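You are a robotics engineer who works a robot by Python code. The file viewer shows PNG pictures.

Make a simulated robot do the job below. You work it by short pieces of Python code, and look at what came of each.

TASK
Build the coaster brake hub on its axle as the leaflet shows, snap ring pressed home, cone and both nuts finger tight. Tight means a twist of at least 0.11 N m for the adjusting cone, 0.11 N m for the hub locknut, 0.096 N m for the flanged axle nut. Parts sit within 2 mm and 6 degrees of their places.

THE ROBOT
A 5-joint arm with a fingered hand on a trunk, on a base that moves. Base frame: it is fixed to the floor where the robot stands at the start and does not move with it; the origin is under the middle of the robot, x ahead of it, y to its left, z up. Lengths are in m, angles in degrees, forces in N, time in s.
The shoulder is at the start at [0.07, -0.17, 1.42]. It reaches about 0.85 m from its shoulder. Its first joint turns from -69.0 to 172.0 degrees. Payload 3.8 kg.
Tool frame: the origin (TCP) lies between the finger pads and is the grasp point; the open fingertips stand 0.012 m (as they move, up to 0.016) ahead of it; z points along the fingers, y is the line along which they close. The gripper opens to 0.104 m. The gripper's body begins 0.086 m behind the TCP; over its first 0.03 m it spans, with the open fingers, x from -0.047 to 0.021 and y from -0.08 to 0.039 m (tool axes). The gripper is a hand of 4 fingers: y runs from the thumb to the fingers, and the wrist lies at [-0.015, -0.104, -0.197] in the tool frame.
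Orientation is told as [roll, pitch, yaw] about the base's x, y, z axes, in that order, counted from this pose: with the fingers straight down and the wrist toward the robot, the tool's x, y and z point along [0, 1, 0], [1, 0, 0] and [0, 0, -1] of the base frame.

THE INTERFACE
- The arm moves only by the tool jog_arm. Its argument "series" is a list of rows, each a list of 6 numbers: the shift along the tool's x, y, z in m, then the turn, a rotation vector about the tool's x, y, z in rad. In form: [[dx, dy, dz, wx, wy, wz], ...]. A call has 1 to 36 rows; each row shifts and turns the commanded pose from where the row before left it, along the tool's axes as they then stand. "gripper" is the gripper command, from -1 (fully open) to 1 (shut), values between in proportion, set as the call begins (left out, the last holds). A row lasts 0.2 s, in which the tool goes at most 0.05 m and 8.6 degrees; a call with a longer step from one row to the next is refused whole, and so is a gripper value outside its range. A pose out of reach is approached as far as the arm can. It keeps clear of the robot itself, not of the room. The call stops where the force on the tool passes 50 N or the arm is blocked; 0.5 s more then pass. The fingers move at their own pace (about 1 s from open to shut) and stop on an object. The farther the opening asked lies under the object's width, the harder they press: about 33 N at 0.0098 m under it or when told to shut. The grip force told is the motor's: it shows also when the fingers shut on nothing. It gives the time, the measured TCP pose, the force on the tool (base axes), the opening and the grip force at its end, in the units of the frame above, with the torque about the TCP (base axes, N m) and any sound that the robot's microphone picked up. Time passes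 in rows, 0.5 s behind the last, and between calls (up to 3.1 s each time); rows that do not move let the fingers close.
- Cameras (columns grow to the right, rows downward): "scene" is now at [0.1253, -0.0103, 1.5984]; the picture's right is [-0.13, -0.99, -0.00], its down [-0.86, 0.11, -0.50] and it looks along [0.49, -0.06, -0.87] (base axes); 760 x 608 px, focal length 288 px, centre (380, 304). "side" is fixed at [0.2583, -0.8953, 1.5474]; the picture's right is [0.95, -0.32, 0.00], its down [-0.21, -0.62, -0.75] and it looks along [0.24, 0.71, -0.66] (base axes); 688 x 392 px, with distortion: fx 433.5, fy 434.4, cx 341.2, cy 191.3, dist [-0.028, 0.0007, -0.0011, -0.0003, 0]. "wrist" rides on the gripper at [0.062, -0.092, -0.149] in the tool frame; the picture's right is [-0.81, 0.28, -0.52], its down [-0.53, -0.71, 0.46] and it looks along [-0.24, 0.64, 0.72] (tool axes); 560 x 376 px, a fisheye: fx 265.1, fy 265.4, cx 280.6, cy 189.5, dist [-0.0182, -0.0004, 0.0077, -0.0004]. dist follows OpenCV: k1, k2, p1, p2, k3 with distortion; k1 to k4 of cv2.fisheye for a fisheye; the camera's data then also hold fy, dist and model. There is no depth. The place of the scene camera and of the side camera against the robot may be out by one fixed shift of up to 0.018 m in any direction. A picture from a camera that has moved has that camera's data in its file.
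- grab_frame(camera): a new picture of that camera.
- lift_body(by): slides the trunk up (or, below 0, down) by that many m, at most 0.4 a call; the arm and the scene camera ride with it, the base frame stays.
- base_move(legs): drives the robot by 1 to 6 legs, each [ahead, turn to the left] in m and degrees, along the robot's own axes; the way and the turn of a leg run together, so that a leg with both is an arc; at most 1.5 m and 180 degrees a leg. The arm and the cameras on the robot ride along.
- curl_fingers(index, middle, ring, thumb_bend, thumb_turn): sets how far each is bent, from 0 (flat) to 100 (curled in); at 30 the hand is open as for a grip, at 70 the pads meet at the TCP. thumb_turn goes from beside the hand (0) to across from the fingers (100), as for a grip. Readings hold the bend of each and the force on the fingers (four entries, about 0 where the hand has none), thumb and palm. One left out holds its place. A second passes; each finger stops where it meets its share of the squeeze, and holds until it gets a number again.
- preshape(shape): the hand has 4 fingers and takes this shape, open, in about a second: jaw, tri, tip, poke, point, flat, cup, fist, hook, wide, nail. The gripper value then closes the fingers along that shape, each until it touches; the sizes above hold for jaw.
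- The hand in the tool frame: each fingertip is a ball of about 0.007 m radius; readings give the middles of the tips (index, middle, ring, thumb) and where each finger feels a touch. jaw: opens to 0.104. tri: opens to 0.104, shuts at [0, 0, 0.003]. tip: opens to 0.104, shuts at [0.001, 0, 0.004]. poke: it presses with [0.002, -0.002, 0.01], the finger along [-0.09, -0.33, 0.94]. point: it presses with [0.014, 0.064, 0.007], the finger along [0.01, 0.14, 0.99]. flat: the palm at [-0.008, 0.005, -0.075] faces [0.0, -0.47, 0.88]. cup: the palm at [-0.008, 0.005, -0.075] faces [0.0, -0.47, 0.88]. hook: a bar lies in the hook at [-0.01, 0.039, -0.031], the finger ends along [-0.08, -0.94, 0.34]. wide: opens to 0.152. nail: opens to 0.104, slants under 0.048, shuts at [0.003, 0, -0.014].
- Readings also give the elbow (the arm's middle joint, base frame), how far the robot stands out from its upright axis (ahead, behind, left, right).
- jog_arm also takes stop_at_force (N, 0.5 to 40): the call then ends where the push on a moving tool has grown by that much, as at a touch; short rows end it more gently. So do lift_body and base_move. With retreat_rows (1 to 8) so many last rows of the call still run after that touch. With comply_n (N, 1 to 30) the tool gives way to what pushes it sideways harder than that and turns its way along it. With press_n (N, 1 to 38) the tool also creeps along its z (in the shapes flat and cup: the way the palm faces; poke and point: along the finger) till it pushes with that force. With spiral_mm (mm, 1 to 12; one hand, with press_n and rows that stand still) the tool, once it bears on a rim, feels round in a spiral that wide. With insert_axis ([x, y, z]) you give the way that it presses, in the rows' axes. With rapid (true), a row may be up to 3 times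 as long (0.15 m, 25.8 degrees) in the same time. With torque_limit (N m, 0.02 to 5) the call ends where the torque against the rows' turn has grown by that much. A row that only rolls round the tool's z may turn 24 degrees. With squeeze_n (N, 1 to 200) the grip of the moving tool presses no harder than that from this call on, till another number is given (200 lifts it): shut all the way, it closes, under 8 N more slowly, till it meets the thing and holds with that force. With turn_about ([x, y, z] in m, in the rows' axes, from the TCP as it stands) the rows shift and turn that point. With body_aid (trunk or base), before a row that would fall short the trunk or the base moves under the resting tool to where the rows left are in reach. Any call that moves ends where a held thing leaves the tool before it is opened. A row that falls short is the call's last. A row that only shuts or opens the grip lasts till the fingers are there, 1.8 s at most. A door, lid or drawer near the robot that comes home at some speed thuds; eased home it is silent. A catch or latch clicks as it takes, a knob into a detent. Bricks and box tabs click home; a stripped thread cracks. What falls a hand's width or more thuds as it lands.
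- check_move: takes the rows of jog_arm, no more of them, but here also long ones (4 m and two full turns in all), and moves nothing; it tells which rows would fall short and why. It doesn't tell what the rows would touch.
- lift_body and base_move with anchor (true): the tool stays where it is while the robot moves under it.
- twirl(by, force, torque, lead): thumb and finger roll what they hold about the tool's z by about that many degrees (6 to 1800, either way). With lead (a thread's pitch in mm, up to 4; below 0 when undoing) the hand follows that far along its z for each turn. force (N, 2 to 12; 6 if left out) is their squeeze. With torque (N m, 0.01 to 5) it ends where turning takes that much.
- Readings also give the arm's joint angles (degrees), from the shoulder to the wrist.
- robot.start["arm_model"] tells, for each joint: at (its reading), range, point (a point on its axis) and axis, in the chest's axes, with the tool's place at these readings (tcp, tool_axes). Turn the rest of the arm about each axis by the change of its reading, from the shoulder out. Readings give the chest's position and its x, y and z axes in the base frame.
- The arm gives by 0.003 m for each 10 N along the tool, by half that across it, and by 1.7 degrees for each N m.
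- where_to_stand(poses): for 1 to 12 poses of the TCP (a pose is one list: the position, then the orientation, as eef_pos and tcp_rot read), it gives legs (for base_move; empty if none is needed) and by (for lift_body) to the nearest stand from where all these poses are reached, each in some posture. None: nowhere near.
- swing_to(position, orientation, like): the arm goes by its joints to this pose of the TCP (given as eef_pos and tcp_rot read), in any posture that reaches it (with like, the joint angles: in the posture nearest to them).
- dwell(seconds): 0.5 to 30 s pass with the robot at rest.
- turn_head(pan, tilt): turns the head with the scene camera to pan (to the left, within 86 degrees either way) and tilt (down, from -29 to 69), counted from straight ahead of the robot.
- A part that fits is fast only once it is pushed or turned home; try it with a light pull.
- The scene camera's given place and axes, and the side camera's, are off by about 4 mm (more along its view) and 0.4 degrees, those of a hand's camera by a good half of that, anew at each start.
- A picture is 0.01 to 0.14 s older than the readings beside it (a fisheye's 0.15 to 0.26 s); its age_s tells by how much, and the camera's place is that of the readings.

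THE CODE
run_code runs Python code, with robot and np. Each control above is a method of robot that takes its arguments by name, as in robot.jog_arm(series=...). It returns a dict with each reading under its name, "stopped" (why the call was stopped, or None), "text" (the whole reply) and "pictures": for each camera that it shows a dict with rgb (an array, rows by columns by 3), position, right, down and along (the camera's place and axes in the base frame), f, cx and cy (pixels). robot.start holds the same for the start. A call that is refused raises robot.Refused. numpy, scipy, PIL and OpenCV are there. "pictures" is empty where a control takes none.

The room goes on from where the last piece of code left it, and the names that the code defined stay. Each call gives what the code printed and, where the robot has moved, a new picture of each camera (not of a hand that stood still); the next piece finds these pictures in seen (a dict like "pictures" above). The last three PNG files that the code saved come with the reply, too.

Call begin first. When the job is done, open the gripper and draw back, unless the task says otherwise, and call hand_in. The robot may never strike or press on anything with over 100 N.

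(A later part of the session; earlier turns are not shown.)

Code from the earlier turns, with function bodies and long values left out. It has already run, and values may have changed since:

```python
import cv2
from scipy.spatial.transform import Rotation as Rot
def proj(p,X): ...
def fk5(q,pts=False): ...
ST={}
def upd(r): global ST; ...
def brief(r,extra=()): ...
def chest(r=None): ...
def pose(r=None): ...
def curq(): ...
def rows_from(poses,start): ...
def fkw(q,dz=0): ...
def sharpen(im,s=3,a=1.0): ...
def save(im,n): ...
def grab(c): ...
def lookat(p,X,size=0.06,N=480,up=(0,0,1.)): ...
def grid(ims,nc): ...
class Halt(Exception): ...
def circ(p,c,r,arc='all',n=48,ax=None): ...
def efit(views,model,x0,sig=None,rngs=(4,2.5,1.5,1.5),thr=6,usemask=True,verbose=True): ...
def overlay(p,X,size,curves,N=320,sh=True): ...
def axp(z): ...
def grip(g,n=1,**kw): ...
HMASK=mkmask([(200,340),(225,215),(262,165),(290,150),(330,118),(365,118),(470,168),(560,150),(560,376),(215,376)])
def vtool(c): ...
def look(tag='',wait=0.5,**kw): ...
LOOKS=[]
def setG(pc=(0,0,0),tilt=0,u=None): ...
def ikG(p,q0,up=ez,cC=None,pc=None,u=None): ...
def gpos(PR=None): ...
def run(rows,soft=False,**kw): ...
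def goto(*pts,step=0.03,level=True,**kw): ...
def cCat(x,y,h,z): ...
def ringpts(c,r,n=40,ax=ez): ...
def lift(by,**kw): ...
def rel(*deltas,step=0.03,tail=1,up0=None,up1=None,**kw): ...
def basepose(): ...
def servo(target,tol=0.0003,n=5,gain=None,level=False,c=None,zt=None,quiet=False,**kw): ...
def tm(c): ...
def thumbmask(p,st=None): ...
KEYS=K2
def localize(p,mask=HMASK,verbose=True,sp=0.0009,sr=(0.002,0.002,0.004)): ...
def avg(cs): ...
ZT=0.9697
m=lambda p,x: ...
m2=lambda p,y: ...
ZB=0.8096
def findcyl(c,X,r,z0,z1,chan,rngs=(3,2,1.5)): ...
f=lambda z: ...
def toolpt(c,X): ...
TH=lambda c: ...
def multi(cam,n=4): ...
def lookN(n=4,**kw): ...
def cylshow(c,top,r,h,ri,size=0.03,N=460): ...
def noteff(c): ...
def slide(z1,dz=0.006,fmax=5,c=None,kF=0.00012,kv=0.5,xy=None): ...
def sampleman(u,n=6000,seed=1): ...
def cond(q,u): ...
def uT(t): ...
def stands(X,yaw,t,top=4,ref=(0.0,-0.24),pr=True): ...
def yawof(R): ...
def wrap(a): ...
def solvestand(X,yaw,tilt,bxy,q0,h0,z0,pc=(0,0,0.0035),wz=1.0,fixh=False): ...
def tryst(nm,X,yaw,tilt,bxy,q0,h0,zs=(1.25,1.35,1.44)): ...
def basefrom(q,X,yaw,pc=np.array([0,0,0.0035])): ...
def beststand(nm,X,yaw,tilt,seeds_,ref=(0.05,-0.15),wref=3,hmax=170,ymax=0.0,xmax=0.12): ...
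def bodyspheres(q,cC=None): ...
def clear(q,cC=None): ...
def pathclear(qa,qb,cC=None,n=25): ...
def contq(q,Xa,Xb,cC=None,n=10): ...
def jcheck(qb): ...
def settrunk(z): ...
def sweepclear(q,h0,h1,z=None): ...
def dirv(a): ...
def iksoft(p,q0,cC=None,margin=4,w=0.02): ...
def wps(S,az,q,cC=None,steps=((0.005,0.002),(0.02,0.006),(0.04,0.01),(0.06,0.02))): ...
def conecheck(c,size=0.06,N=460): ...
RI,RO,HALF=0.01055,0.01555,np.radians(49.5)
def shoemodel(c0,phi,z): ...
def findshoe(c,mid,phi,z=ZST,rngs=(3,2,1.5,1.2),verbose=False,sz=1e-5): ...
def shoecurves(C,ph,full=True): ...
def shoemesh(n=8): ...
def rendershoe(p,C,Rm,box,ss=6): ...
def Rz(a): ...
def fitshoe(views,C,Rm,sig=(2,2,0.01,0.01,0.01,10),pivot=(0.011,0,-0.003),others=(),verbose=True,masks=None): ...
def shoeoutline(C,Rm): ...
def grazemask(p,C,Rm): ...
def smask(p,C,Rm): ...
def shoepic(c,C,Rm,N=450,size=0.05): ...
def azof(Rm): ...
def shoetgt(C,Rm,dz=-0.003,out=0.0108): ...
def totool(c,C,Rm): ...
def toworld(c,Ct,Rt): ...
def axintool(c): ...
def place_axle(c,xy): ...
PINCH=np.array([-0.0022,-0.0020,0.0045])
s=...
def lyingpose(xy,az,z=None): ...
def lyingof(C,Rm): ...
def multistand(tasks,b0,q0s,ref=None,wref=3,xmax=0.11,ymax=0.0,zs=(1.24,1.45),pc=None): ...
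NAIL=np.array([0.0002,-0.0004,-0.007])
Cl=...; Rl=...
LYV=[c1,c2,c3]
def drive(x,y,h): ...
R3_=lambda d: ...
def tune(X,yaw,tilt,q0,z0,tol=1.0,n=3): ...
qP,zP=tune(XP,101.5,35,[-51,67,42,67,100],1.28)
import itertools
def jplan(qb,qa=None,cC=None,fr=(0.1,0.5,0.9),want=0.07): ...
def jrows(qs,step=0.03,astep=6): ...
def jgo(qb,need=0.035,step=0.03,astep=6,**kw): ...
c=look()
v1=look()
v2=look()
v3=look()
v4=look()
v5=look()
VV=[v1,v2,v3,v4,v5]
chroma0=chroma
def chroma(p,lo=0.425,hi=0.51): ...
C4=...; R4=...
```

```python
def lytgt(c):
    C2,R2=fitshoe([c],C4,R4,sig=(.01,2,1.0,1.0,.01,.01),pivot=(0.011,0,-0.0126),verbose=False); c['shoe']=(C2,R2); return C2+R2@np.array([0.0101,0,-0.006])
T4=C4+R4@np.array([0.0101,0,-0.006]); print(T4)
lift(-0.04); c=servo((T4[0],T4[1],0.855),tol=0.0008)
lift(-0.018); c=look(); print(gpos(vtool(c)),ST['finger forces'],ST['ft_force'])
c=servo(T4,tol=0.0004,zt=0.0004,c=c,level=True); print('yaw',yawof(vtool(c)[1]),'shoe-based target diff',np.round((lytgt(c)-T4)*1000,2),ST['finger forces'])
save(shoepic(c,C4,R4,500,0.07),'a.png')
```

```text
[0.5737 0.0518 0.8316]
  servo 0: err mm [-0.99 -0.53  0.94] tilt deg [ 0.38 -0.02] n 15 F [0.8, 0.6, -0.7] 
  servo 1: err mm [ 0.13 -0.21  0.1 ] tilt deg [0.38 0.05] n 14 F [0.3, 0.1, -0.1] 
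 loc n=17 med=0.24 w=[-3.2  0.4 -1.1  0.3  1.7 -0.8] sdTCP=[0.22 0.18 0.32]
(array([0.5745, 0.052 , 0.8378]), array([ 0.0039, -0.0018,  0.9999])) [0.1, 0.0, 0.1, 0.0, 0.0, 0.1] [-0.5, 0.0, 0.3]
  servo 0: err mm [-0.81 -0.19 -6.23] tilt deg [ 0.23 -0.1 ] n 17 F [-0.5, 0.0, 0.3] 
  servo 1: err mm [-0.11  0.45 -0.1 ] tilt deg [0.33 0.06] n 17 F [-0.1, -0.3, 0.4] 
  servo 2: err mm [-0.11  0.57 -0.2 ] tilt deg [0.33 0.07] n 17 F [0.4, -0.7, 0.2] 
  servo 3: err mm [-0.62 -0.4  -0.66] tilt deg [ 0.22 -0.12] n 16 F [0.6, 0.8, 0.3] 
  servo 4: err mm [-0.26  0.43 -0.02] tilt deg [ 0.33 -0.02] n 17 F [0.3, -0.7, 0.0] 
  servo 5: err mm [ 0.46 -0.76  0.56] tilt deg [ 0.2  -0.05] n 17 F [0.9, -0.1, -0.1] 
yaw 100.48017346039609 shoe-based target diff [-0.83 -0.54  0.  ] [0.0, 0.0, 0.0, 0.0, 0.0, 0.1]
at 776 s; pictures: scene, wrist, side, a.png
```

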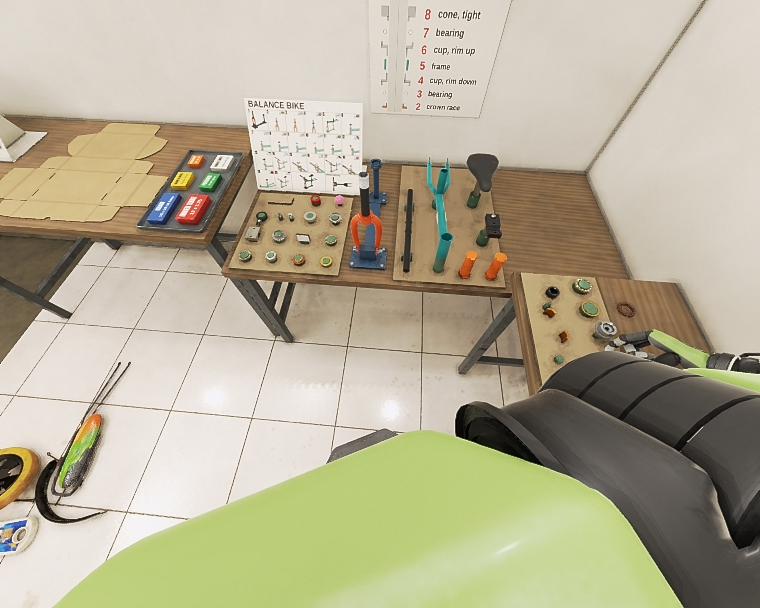

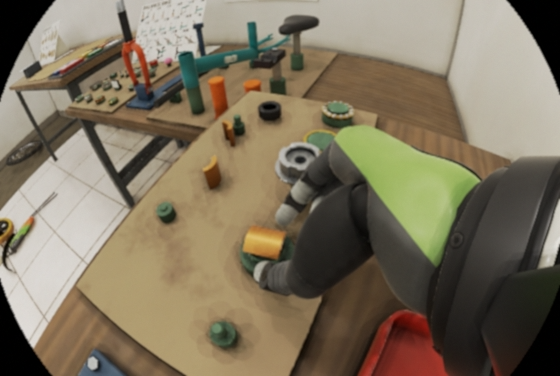

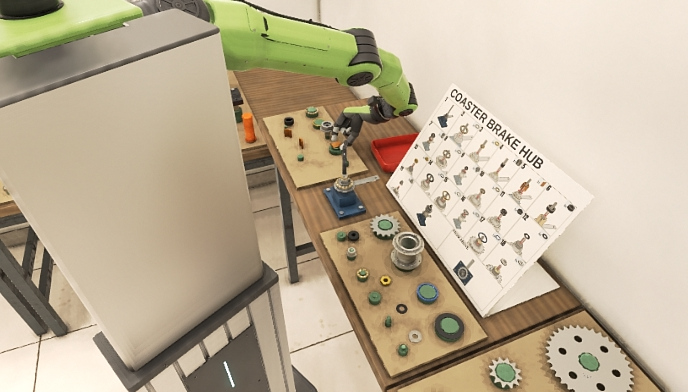

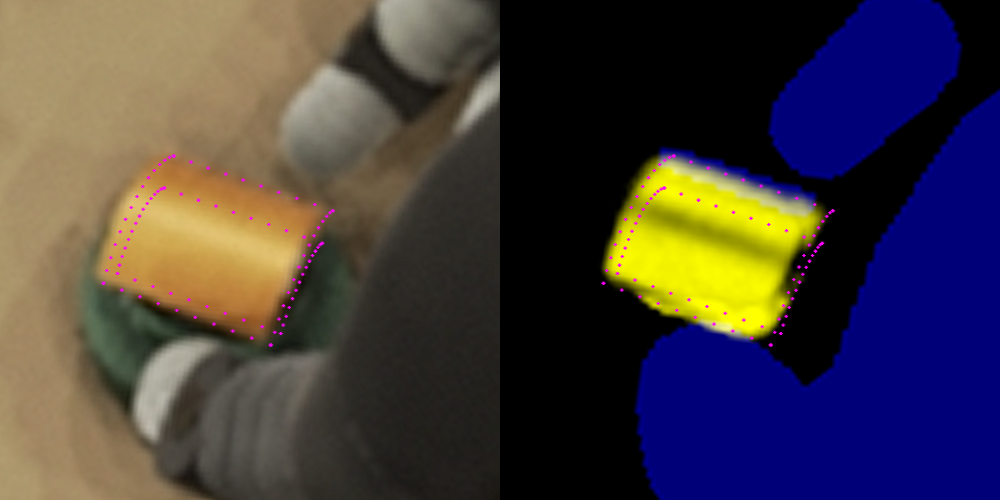

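```python
T5=T4+[-0.0004,-0.0003,0.0002]
c=servo(T5,tol=0.0009,zt=0.0003,c=c,n=8)
e=T5-gpos(vtool(c))[0]
if abs(e[2])<0.0004 and np.hypot(*e[:2])<0.0012:
    r=grip(1,n=3,squeeze_n=3); brief(r,['finger forces','fingertips']); c0=look()
    C5,R5=fitshoe([c0],C4,R4,sig=(.3,2,2,5,3,3),pivot=(0.011,0,-0.0126))
    rel((0,0,0.005),step=0.0025); c=look(); brief(ST,['finger forces','fingertips'])
    C6,R6=fitshoe([c],C5+[0,0,0.005],R5,sig=(.3,2,2,5,10,3),pivot=(0.0101,0,-0.006))
    save(np.vstack([shoepic(c0,C5,R5,450,0.06),shoepic(c,C6,R6,450,0.06)]),'a.png')
```

```text
servo 0: err mm [ 0.06 -1.06  0.76] tilt deg [ 0.2  -0.05] n 17 F [0.9, -0.1, -0.1] 
  servo 1: err mm [-0.32 -0.06 -0.53] tilt deg [ 0.27 -0.01] n 16 F [0.2, 1.0, 0.3] 
  servo 2: err mm [ 0.18 -0.21  0.27] tilt deg [ 0.3  -0.02] n 16 F [-0.4, 0.6, 0.8] 
time:779.7 | stopped:None | eef_pos:[0.5776, 0.0539, 0.836] | tcp_rot:[35.2, 0.1, 100.5] | ft_force:[0.3, 0.4, 1.4] | ft_torque:[0.01, 0.0, 0.01] | opening:0.0189 | grip_force:3.2 | finger forces:[3.7, 0.0, 0.0, 0.0, 3.8, 0.0] | fingertips:[[0.0006, 0.0154, 0.0043], [-0.0081, -0.0027, -0.0514], [-0.0247, -0.0066, -0.0601], [0.0002, -0.0188, 0.0032]]
 loc n=16 med=0.20 w=[-3.6  0.1 -1.  -0.6  2.6 -0.2] sdTCP=[0.21 0.18 0.3 ]
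   shoe fit [-0.26  0.37 -0.83  4.   -1.7  -6.13] sd [0.29 0.25 0.13 0.91 1.88 0.9 ] cost 89.5
 loc n=15 med=0.19 w=[-4.1  0.  -0.9 -0.6  2.4 -0. ] sdTCP=[0.24 0.18 0.34]
time:781.5 | stopped:None | eef_pos:[0.5793, 0.0537, 0.8401] | tcp_rot:[34.9, 0.1, 101.8] | ft_force:[0.0, -0.3, -0.4] | ft_torque:[0.04, -0.06, -0.03] | opening:0.0187 | grip_force:3.1 | finger forces:[3.5, 0.1, 0.0, 0.0, 3.2, 0.0] | fingertips:[[0.0013, 0.0155, 0.0042], [-0.0085, -0.0035, -0.0529], [-0.0256, -0.0066, -0.06], [0.0002, -0.0188, 0.0032]]
   shoe fit [-0.14 -0.22 -0.15 -2.36 16.69  3.69] sd [0.29 0.28 0.12 0.96 1.13 1.05] cost 104.8
at 781 s; pictures: scene, wrist, side, a.png
```

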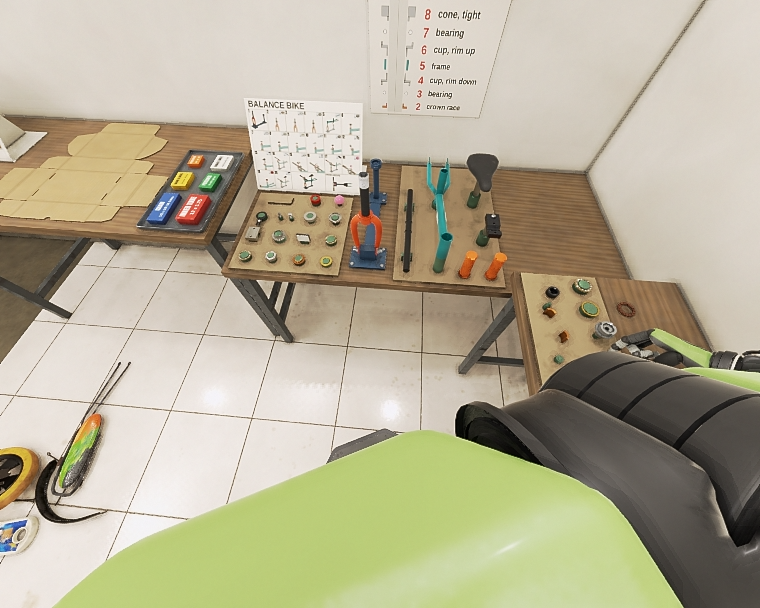

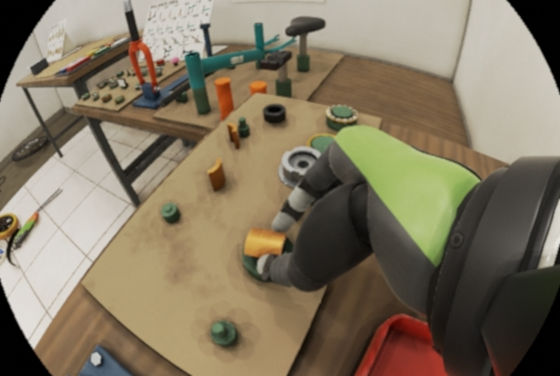

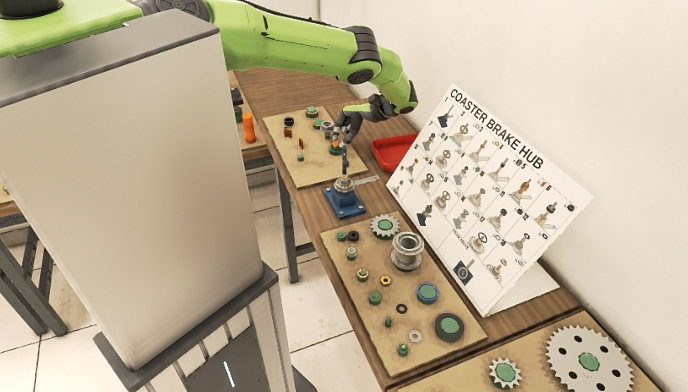

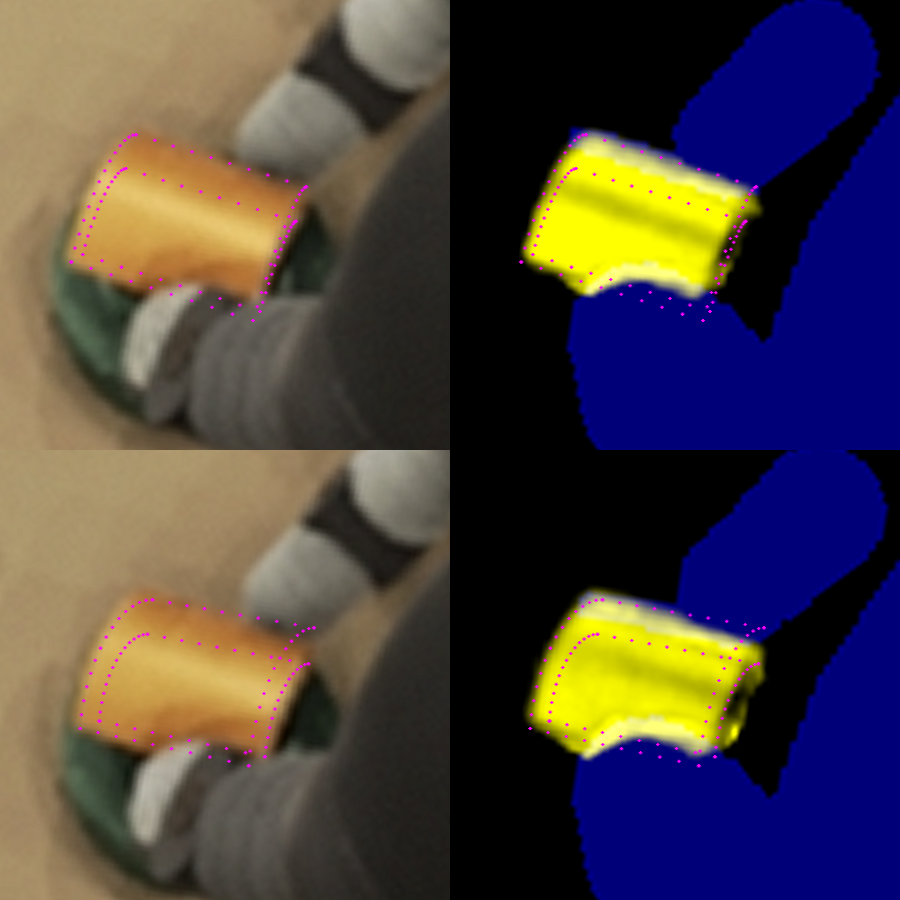

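```python
ims=[]
for k in range(4):
    d=np.array([0,0,0.005])+(-0.001*k)*dirv(11.5)
    rel(d,step=0.0025); c=look(verbose=False); print(ST['opening'],ST['finger forces'],np.round(gpos(vtool(c))[0],4))
    ims.append(sharpen(lookat(c,gpos(vtool(c))[0]-[0.003,0,0.004],0.06,450),3))
    if ST['opening']<0.015: break
s=grab('side')
save(grid(ims,2),'a.png'); save(lookat(s,gpos(vtool(c))[0],0.16,480),'b.png')
```

```text
STOPPED stopped in row 3: the held thing left the tool; the commanded pose is now the measured one None
time:782.6 | stopped:stopped in row 3: the held thing left the tool; the commanded pose is now the measured one | eef_pos:[0.5769, 0.0534, 0.8455] | tcp_rot:[35.0, 0.1, 103.3] | ft_force:[0.4, 0.1, 0.6] | ft_torque:[0.01, -0.03, 0.01] | opening:0.0084 | grip_force:0.1
Traceback (most recent call last):
  File "code107", line 4, in <module>
    rel(d,step=0.0025); c=look(verbose=False); print(ST['opening'],ST['finger forces'],np.round(gpos(vtool(c))[0],4))
    ~~~^^^^^^^^^^^^^^^
  File "code40", line 5, in rel
    return run(grows(deltas,step,up0,up1)+[[0]*6]*tail,**kw)
  File "code29", line 32, in run
    if not soft: brief(r); raise Halt()
                           ^^^^^^^^^^^^
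Halt
at 783 s; pictures: scene, wrist, side
```

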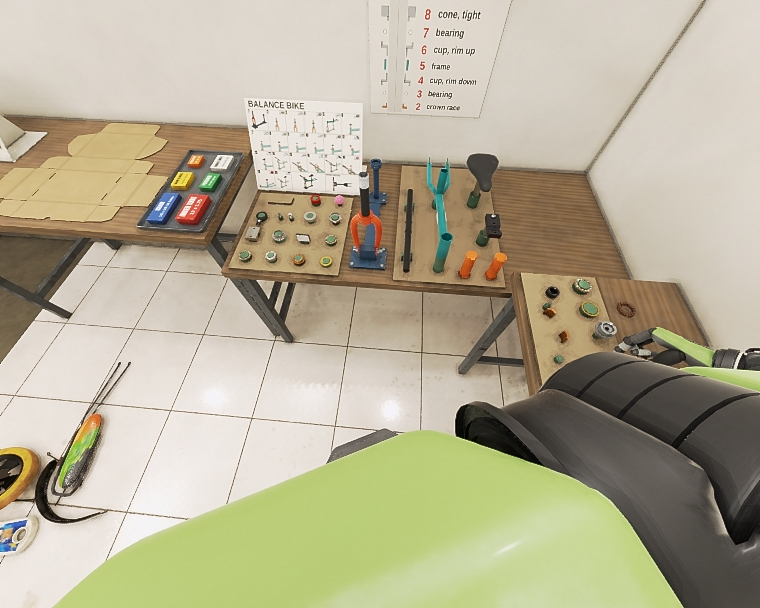

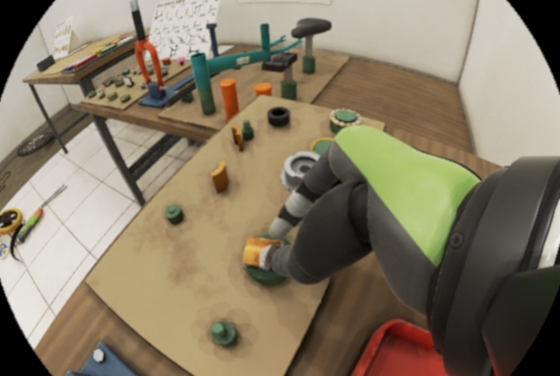

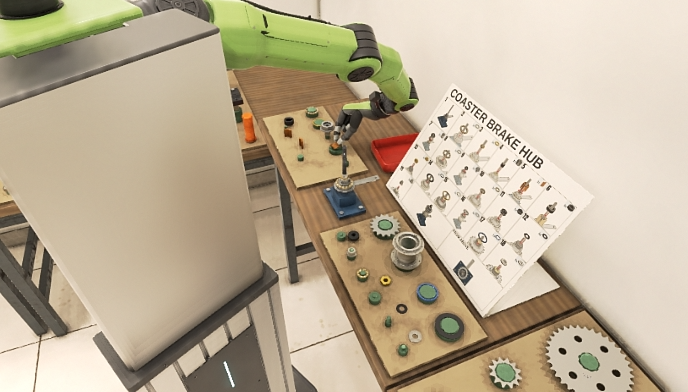

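```python
cs0=look(); print(ST['opening'],ST['finger forces'],ST['fingertips'],gpos(vtool(cs0)))
rel((0.004,0,0.015),step=0.005); grip(0.35,n=2); rel((0.025,-0.02,0.01),step=0.015); c=look()
C7,R7=C4,R4
for k in range(2): C7,R7=fitshoe([c],C7,R7,sig=(.01,3,3,10,.01,.01),pivot=(0.011,0,-0.0126))
print(lyingof(C7,R7))
save(np.vstack([shoepic(cs0,C7,R7,450,0.06),shoepic(c,C7,R7,450,0.06)]),'a.png')
```

```text
loc n=18 med=0.18 w=[-3.1  0.8 -0.8 -0.1  1.6 -1.2] sdTCP=[0.2  0.18 0.29]
0.0043 [2.1, 0.0, 0.0, 0.0, 2.1, 0.1] [[0.0023, 0.0068, 0.0024], [-0.0078, -0.003, -0.0501], [-0.0249, -0.0067, -0.0586], [0.0014, -0.0084, 0.0021]] (array([0.5732, 0.0512, 0.8419]), array([ 0.0053, -0.001 ,  0.9999]))
STOPPED stopped in row 3: the held thing left the tool; the commanded pose is now the measured one None
time:784.3 | stopped:stopped in row 3: the held thing left the tool; the commanded pose is now the measured one | eef_pos:[0.5795, 0.053, 0.8492] | tcp_rot:[35.1, 0.1, 104.0] | ft_force:[-0.2, 0.4, -0.6] | ft_torque:[-0.02, 0.01, -0.01] | opening:0.0001 | grip_force:3.2
Traceback (most recent call last):
  File "code108", line 2, in <module>
    rel((0.004,0,0.015),step=0.005); grip(0.35,n=2); rel((0.025,-0.02,0.01),step=0.015); c=look()
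    ~~~^^^^^^^^^^^^^^^^^^^^^^^^^^^^
  File "code40", line 5, in rel
    return run(grows(deltas,step,up0,up1)+[[0]*6]*tail,**kw)
  File "code29", line 32, in run
    if not soft: brief(r); raise Halt()
                           ^^^^^^^^^^^^
Halt
at 784 s; pictures: scene, wrist, side
```

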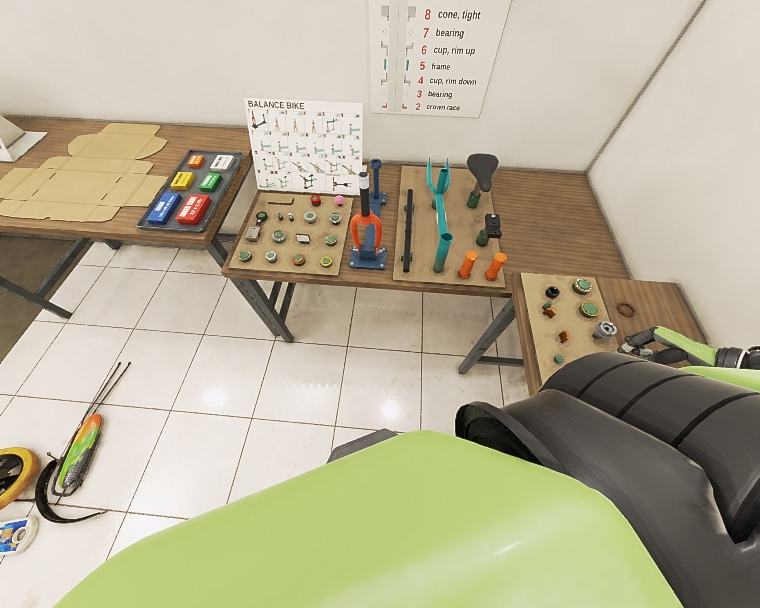

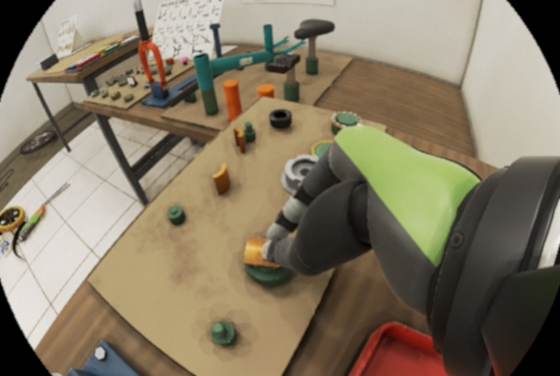

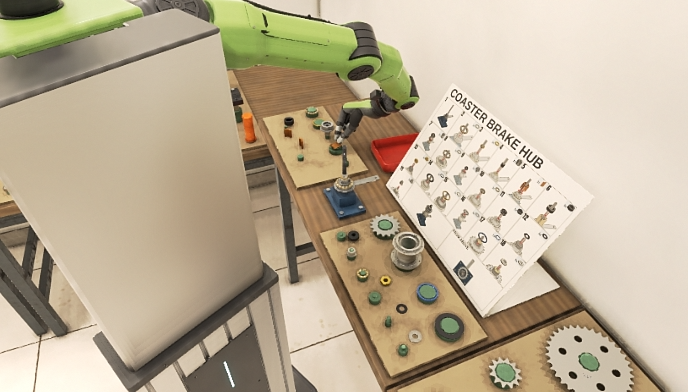

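```python
rel((0.004,0,0.012),step=0.005,soft=True); grip(0.35,n=2); rel((0.025,-0.02,0.005),step=0.015); c=look()
C7,R7=C4,R4
for k in range(2): C7,R7=fitshoe([c],C7,R7,sig=(.01,3,3,10,.01,.01),pivot=(0.011,0,-0.0126))
print(lyingof(C7,R7))
save(np.vstack([shoepic(cs0,C7,R7,450,0.06),shoepic(c,C7,R7,450,0.06)]),'a.png')
```

```text
loc n=22 med=0.28 w=[-2.6  0.4  0.1 -1.2  2.1 -1.3] sdTCP=[0.19 0.22 0.29]
   shoe fit [ 0.    3.6  -2.14 10.57  0.    0.  ] sd [0.01 0.13 0.14 0.94 0.01 0.01] cost 221.4
   shoe fit [ 0.    0.03 -0.13  0.79  0.    0.  ] sd [0.01 0.13 0.15 0.95 0.01 0.01] cost 218.2
(array([0.5657, 0.0465, 0.8215]), np.float64(22.594849207446398))
at 789 s; pictures: scene, wrist, side, a.png
```

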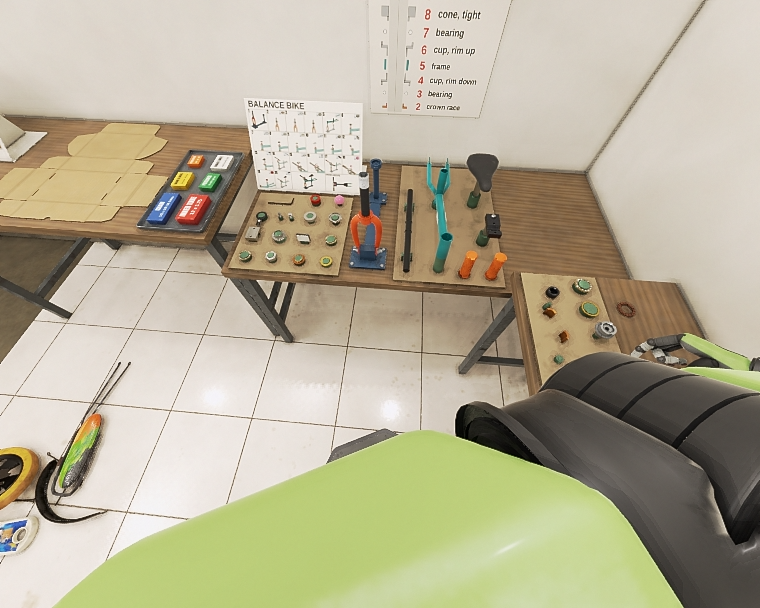

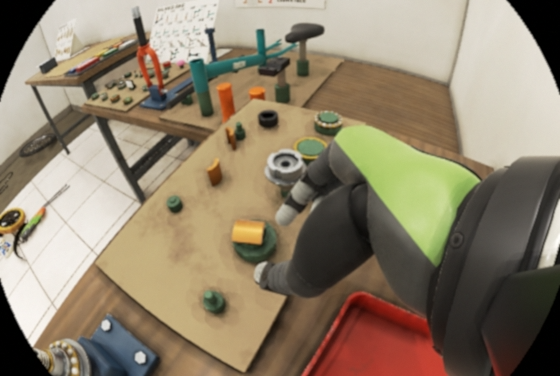

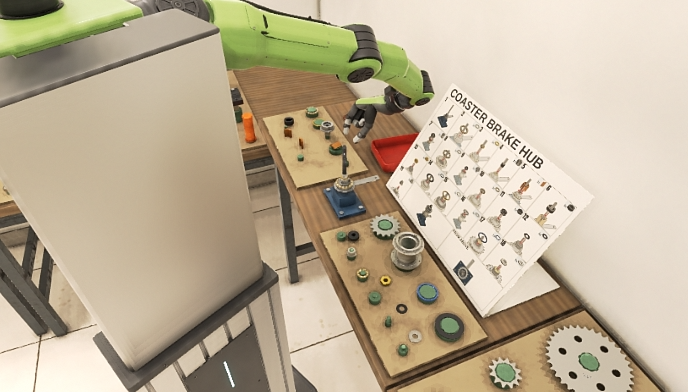

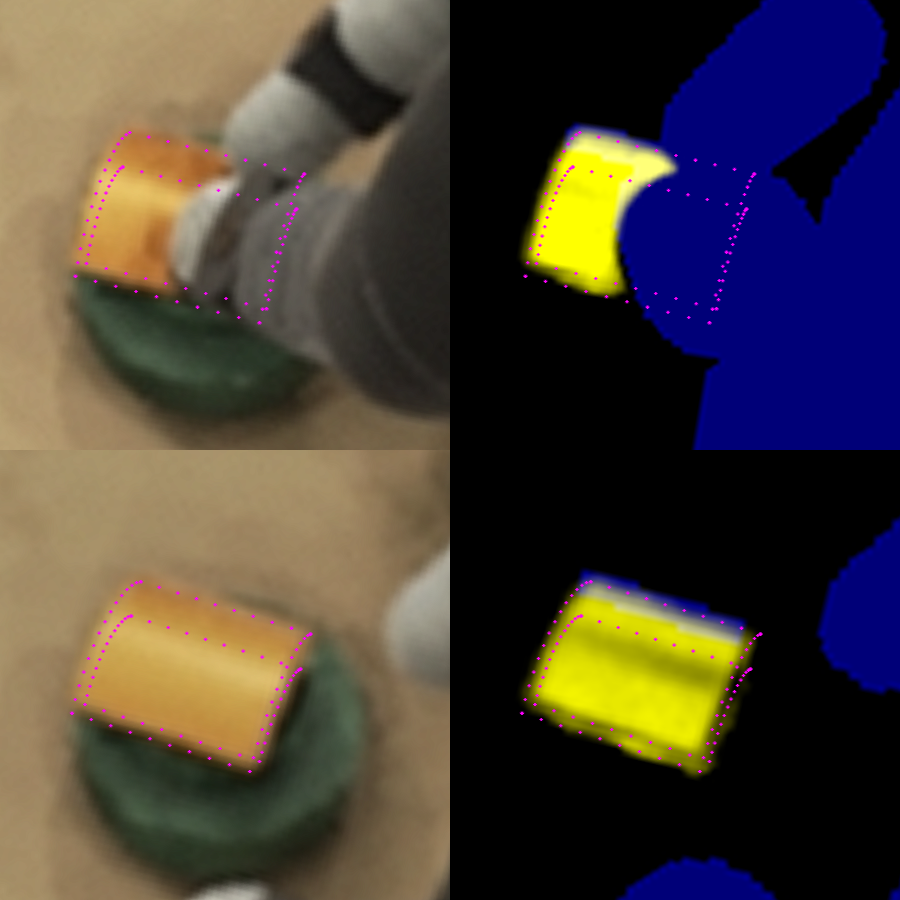

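```python
print(basepose(),chest()[0],curq(),gpos())
rel((0,0,0.03)); settrunk(1.44); print(curq(),gpos())
setG(NAIL,0); bx,by,bh=basepose()
for z in (1.44,1.48):
  for q0 in ([-60,60,90,0,70],[-50,40,120,-50,50]):
    cC=cCat(bx,by,bh,z); q,e=ikG(axp(ZT),np.array(q0,float),cC=cC); print(z,np.round(q),round(e,4),round(yawof(cC[1]@fk5(q)[1])),round(cond(q,uT(0)),1),R3_(clear(q,cC)))
for X in ((0.567,-0.018,0.825),(0.4625,0.043,0.825),(0.5657,0.0465,0.83),(0.4842,0.0998,0.833),(0.4596,0.1637,0.833)):
  for z in (1.30,1.36,1.44):
    cC=cCat(bx,by,bh,z); q,e=ikG(X,np.array([-55,55,60,30,60.]),cC=cC); print(X,z,np.round(q),round(e,4),round(yawof(cC[1]@fk5(q)[1])),round(cond(q,uT(0)),1))
```

```text
(np.float64(0.1122), np.float64(-0.3547), np.float64(117.96429405993364)) [ 0.1122 -0.3547  1.2905] [-50.8  66.1  31.3  77.3  99.2] (array([0.6077, 0.0316, 0.8629]), array([ 0.0038, -0.0009,  1.    ]))
[-53.7  70.   30.4  83.7  96.8] (array([0.6069, 0.0325, 1.0414]), array([0.0049, 0.0019, 1.    ]))
1.44 [-66.  52.  55.  69.  29.] 0.0717 149 5.7 {'axle': 0.015, 'table': 0.067, 'left': 0.385, 'fork': 0.641, 'shell': 0.169, 'driver': 0.201, 'leaf': 0.059, 'wall': 0.107}
1.44 [-66.  47. 123. -93. 157.] 0.0414 -1 4.8 {'axle': -0.0, 'table': 0.089, 'left': 0.348, 'fork': 0.511, 'shell': 0.191, 'driver': 0.238, 'leaf': 0.152, 'wall': 0.234}
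1.48 [-66.  50.  61.  57.  29.] 0.0482 145 5.0 {'axle': 0.015, 'table': 0.079, 'left': 0.384, 'fork': 0.632, 'shell': 0.18, 'driver': 0.208, 'leaf': 0.097, 'wall': 0.136}
1.48 [-66.  46. 116. -82. 154.] 0.021 1 4.4 {'axle': 0.009, 'table': 0.1, 'left': 0.36, 'fork': 0.527, 'shell': 0.191, 'driver': 0.24, 'leaf': 0.148, 'wall': 0.236}
(0.567, -0.018, 0.825) 1.3 [-66.  69.  57.  60.  37.] 0.0201 156 6.1
(0.567, -0.018, 0.825) 1.36 [-61.  62.  62.  42.  45.] 0.0 139 4.9
(0.567, -0.018, 0.825) 1.44 [-47.  47.  56.  24.  56.] 0.0 106 4.1
(0.4625, 0.043, 0.825) 1.3 [-66.  81.  77.  42.  40.] 0.0168 165 8.2
(0.4625, 0.043, 0.825) 1.36 [-59.  67.  83.  19.  52.] 0.0 136 7.0
(0.4625, 0.043, 0.825) 1.44 [-43.  46.  78.  -4.  60.] 0.0 99 4.2
(0.5657, 0.0465, 0.83) 1.3 [-66.  77.  59.  55.  41.] 0.0 159 6.8
(0.5657, 0.0465, 0.83) 1.36 [-56.  65.  62.  34.  57.] 0.0 127 5.6
(0.5657, 0.0465, 0.83) 1.44 [-42.  49.  60.   9.  70.] 0.0 91 5.5
(0.4842, 0.0998, 0.833) 1.3 [-64.  85.  72.  43.  47.] 0.0 162 8.4
(0.4842, 0.0998, 0.833) 1.36 [-54.  68.  79.  12.  66.] 0.0 120 9.1
(0.4842, 0.0998, 0.833) 1.44 [-36.  46.  77. -22.  78.] 0.0 74 8.2
(0.4596, 0.1637, 0.833) 1.3 [-55.  83.  78.  22.  70.] 0.0 134 11.0
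(0.4596, 0.1637, 0.833) 1.36 [-42.  62.  89. -22.  86.] 0.0149 85 2432.4
(0.4596, 0.1637, 0.833) 1.44 [-15.  39.  73. -54.  91.] 0.0 39 18.0
at 792 s; pictures: scene, wrist, side
```

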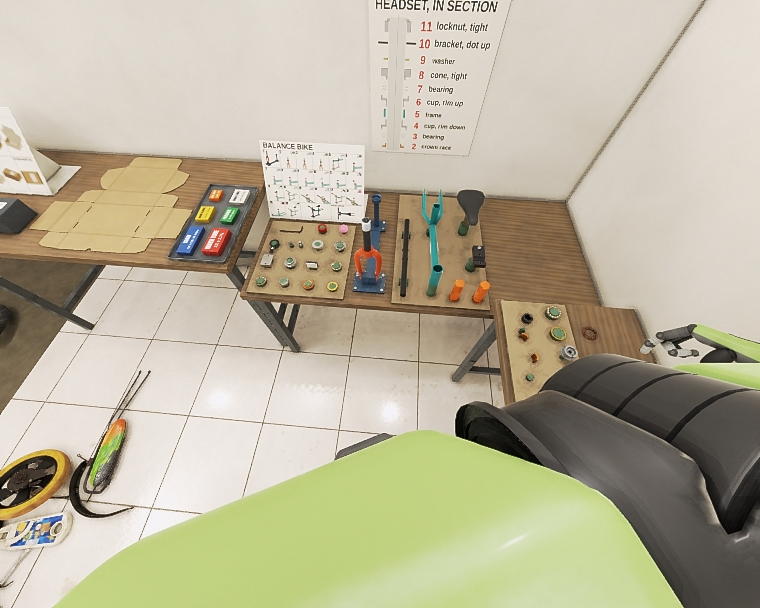

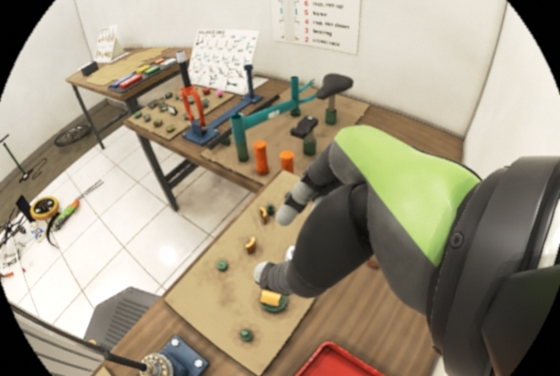

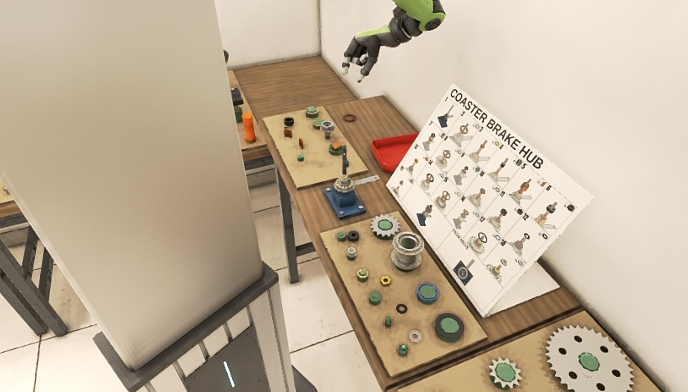

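```python
ims=[]
for X in ((0.5667,-0.0172,0.820),(0.4621,0.0438,0.820)):
    X=np.array(X); cand=[]
    for c in LOOKS[-140:]:
        if c['n']<14: continue
        uv=proj(c,X); 
        if 20<uv[0]<260 and 20<uv[1]<355 and (uv[0]<240): 
            v=c['position']-X; cand.append((np.linalg.norm(v),np.degrees(np.arcsin(v[2]/np.linalg.norm(v))),c))
    a=sorted(cand,key=lambda t:t[0])[:2]+sorted(cand,key=lambda t:t[1]+t[0]*150)[:2]
    for d,el,c in a:
        print(np.round(X,3),round(d,3),round(el)); ims.append(overlay(c,X,0.04,[np.array([[X[0],X[1],z] for z in (0.8096,0.815,0.82,0.825,0.83)])],330))
save(grid(ims,4),'a.png')
```

```text
[ 0.567 -0.017  0.82 ] 0.182 70
[ 0.567 -0.017  0.82 ] 0.183 70
[ 0.567 -0.017  0.82 ] 0.183 70
[ 0.567 -0.017  0.82 ] 0.184 70
[0.462 0.044 0.82 ] 0.164 54
[0.462 0.044 0.82 ] 0.167 54
[0.462 0.044 0.82 ] 0.164 54
[0.462 0.044 0.82 ] 0.167 54
at 792 s; pictures: a.png
```

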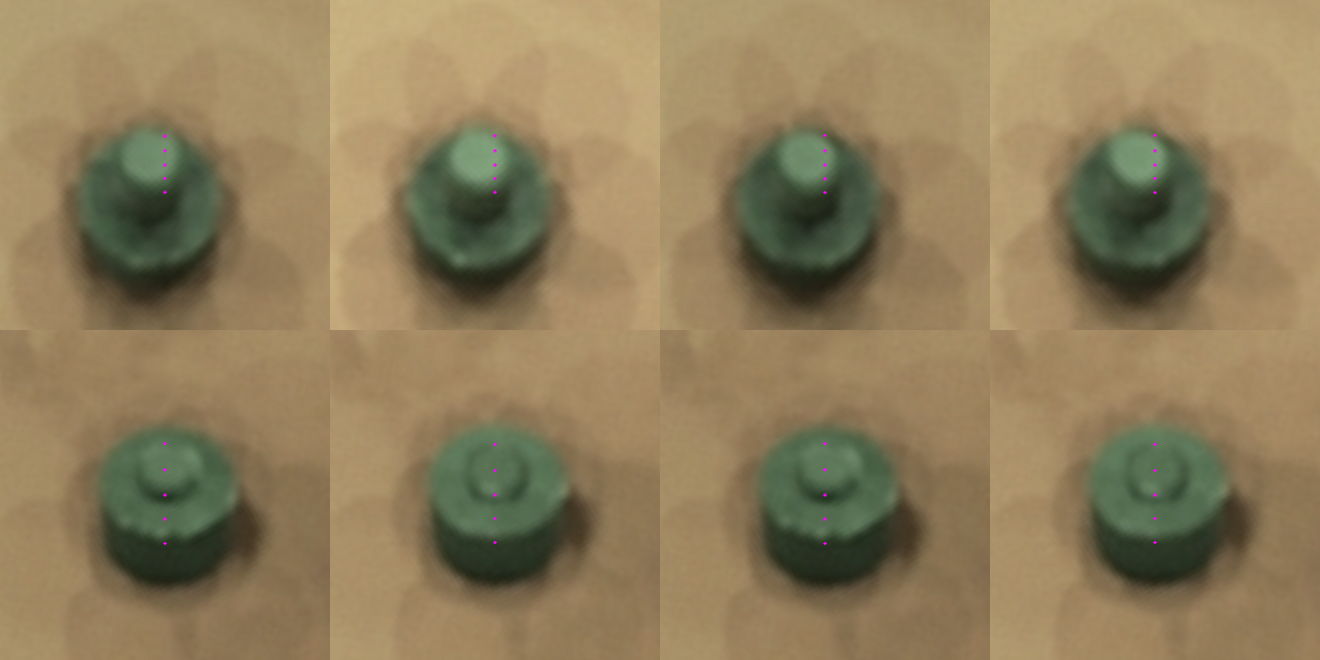

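```python
upd(robot.preshape(shape='nail')); grip(0.7,n=2); print(ST['opening'],ST['fingertips'])
q,e=ikG((0.4625,0.043,0.875),np.array([-45,48,85,-4,60.])); print(q,e)
jgo(q,need=0.025); c=look()
def pegfit(views,x0,verbose=True):
    m=lambda p,x:[(circ(p,[x[0],x[1],x[2]],x[3],'far'),None),(circ(p,[x[0],x[1],ZB],x[3],'near'),None),(circ(p,[x[0],x[1],x[2]],x[3],(-60,60)),None),(circ(p,[x[0],x[1],x[4]],x[5],(-70,70)),None)]
    return efit([tm(k) for k in views],m,x0,sig=[.002,.002,.001,.0005,.001,.0005],rngs=(2,1.5,1.2),thr=3,verbose=verbose)
old=[k for k in LOOKS[-150:] if k['n']>=14 and np.linalg.norm(k['position']-[0.4621,0.0438,0.82])<0.25 and thumbmask(k)[tuple(np.clip(proj(k,np.array([0.4621,0.0438,0.82])).astype(int)[::-1],0,375))]>0][::4]
print(len(old)); PW=pegfit(old+[c],[0.4623,0.0438,0.8207,0.0083,0.8245,0.0035])
save(grid([overlay(k,np.r_[PW[:2],0.82],0.03,[ringpts(PW[:3],PW[3],30),ringpts(np.r_[PW[:2],PW[4]],PW[5],16)],330) for k in [c]+old[:3]+old[-4:]],4),'a.png')
```

```text
0.0158 [[0.0024, 0.0146, -0.0121], [-0.0091, -0.0036, -0.0469], [-0.0246, -0.007, -0.0552], [0.0028, -0.0159, -0.0164]]
[-53.0597  57.8223  82.7486   7.3601  57.6993] 9.99999994512763e-10
 via [-53.  58.  83.   7.  58.] clear 0.019 every row is in reach
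Traceback (most recent call last):
  File "code112", line 3, in <module>
    jgo(q,need=0.025); c=look()
    ~~~^^^^^^^^^^^^^^
  File "code102", line 27, in jgo
    raise Halt()
Halt
at 796 s; pictures: scene, wrist, side
```

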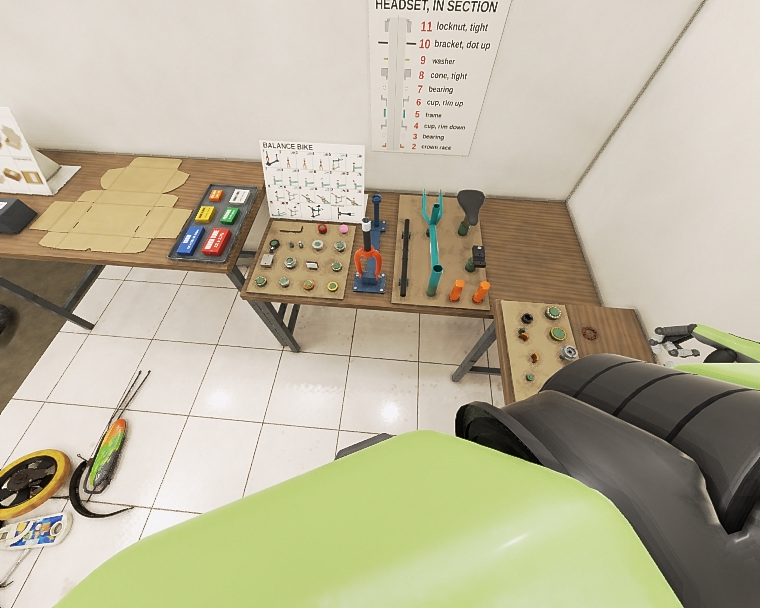

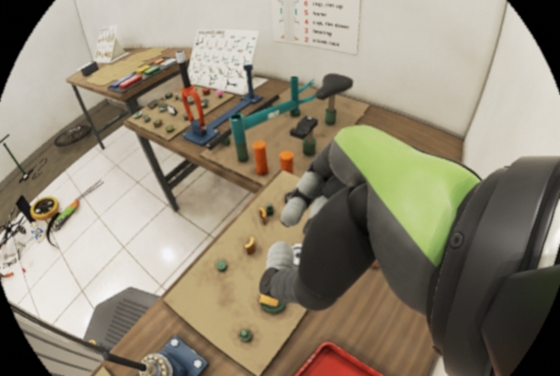

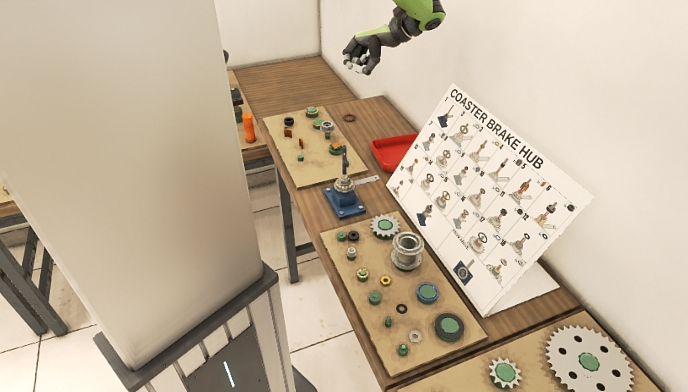

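```python
jgo(q,need=0.015); c=look()
def pegfit(views,x0,verbose=True):
    m=lambda p,x:[(circ(p,[x[0],x[1],x[2]],x[3],'far'),None),(circ(p,[x[0],x[1],ZB],x[3],'near'),None),(circ(p,[x[0],x[1],x[2]],x[3],(-60,60)),None),(circ(p,[x[0],x[1],x[4]],x[5],(-70,70)),None)]
    return efit([tm(k) for k in views],m,x0,sig=[.002,.002,.001,.0005,.001,.0005],rngs=(2,1.5,1.2),thr=3,verbose=verbose)
def sees(k,X):
    uv=proj(k,np.array(X)); return 10<uv[0]<550 and 10<uv[1]<366 and thumbmask(k)[int(uv[1]),int(uv[0])]>0 and HMASK[int(uv[1]),int(uv[0])]>0
old=[k for k in LOOKS[-150:] if k['n']>=14 and np.linalg.norm(k['position']-[0.4621,0.0438,0.82])<0.25 and sees(k,[0.4621,0.0438,0.82])][::4]
print(len(old)); PW=pegfit(old+[c],[0.4623,0.0438,0.8207,0.0083,0.8245,0.0035])
save(grid([overlay(k,np.r_[PW[:2],0.82],0.03,[ringpts(PW[:3],PW[3],30),ringpts(np.r_[PW[:2],PW[4]],PW[5],16)],330) for k in [c]+old[:3]+old[-4:]],4),'a.png')
```

```text
via [-53.  58.  83.   7.  58.] clear 0.019 every row is in reach
 q [-53.2  57.9  82.7   7.4  57.8] err [-0.1  0.1 -0.   0.   0.1]
 loc failed
3
  fit [463.42  44.13 821.25   8.22 823.95   3.05] sd [0.04 0.04 0.07 0.03 0.22 0.13] n 264/312 med 0.20px
at 800 s; pictures: scene, wrist, side, a.png
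```

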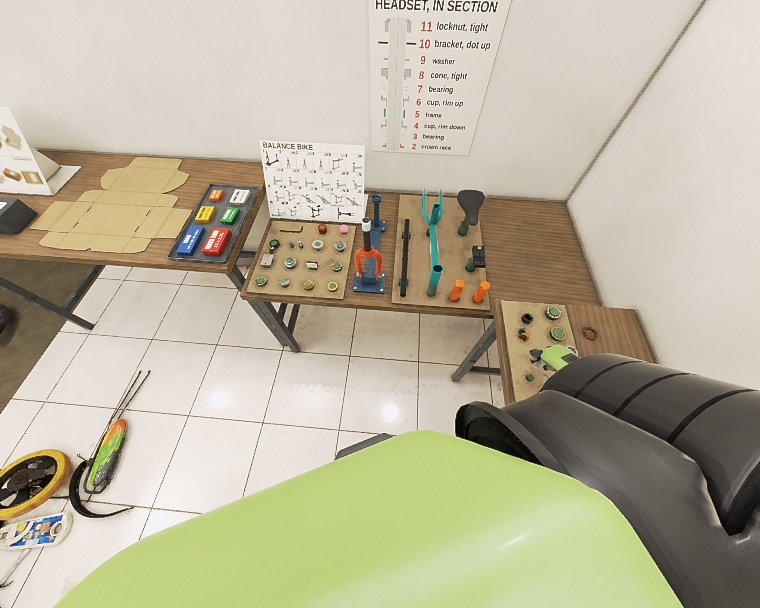

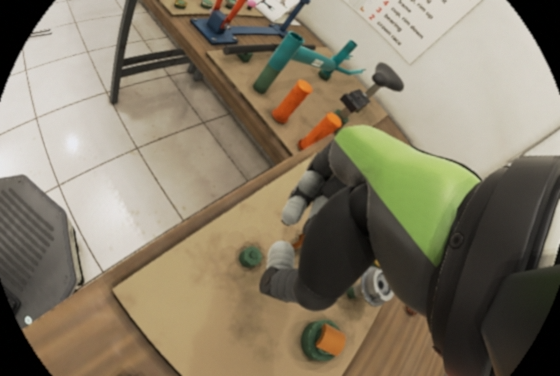

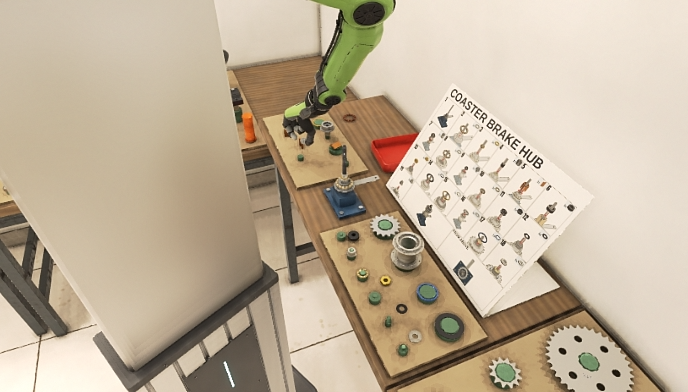

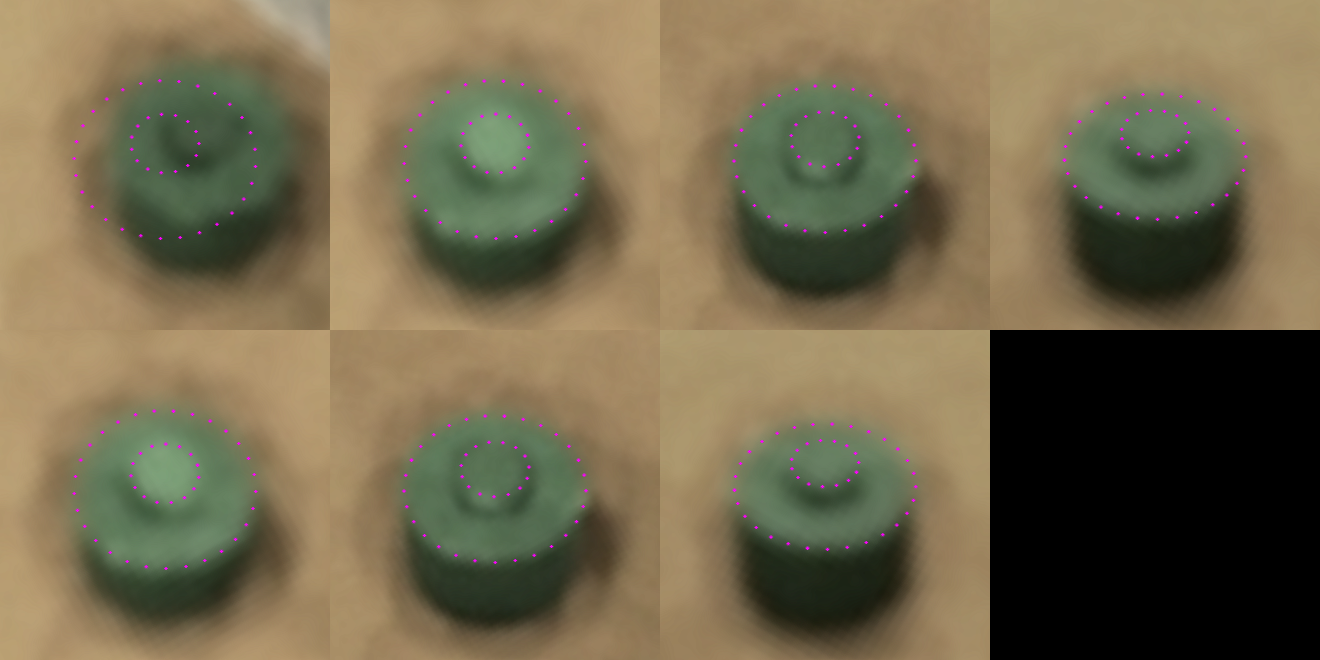

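```python
WOFF=np.array([-0.003,0.0004,-0.0007])
def look(tag='',wait=0.5,**kw):
    if wait: upd(robot.dwell(seconds=wait))
    p=dict(grab('wrist')); p['position']=np.array(p['position'])+WOFF; p['P'],p['R']=pose(); p['tag']=tag; p['st']={k:v for k,v in ST.items() if k not in('pictures','text')}
    c=localize(p,**kw); c['raw']=p; LOOKS.append(c); return c
c=look()
goto((0.568,-0.02,0.875),step=0.02); c=look(); print(yawof(vtool(c)[1]),curq())
XS_=np.array([0.5655,-0.0200,0.825])
old=[k for k in LOOKS[-170:] if k['n']>=12 and np.linalg.norm(k['position']-XS_)<0.27 and sees(k,XS_)]
sel=[]
for k in old:
    if all(np.linalg.norm(k['position']-j['position'])>0.025 for j in sel): sel.append(k)
sel+=[k for k in KEYS if isinstance(k,dict) and np.linalg.norm(k['position']-XS_)<0.27 and 20<proj(k,XS_)[0]<270 and 20<proj(k,XS_)[1]<360][:0]
print(len(sel))
save(grid([overlay(k,XS_,0.05,[np.array([[XS_[0],XS_[1],z] for z in (0.8096,0.82,0.83,0.84)])],260) for k in sel[:15]],5),'a.png')
```

```text
loc failed
 loc n=15 med=0.15 w=[-0.8 -2.2  0.2 -0.7  2.  -3.4] sdTCP=[0.14 0.14 0.3 ]
125.62291160217654 [-56.3  56.   61.1  34.6  49.9]
3
at 802 s; pictures: scene, wrist, side, a.png
```

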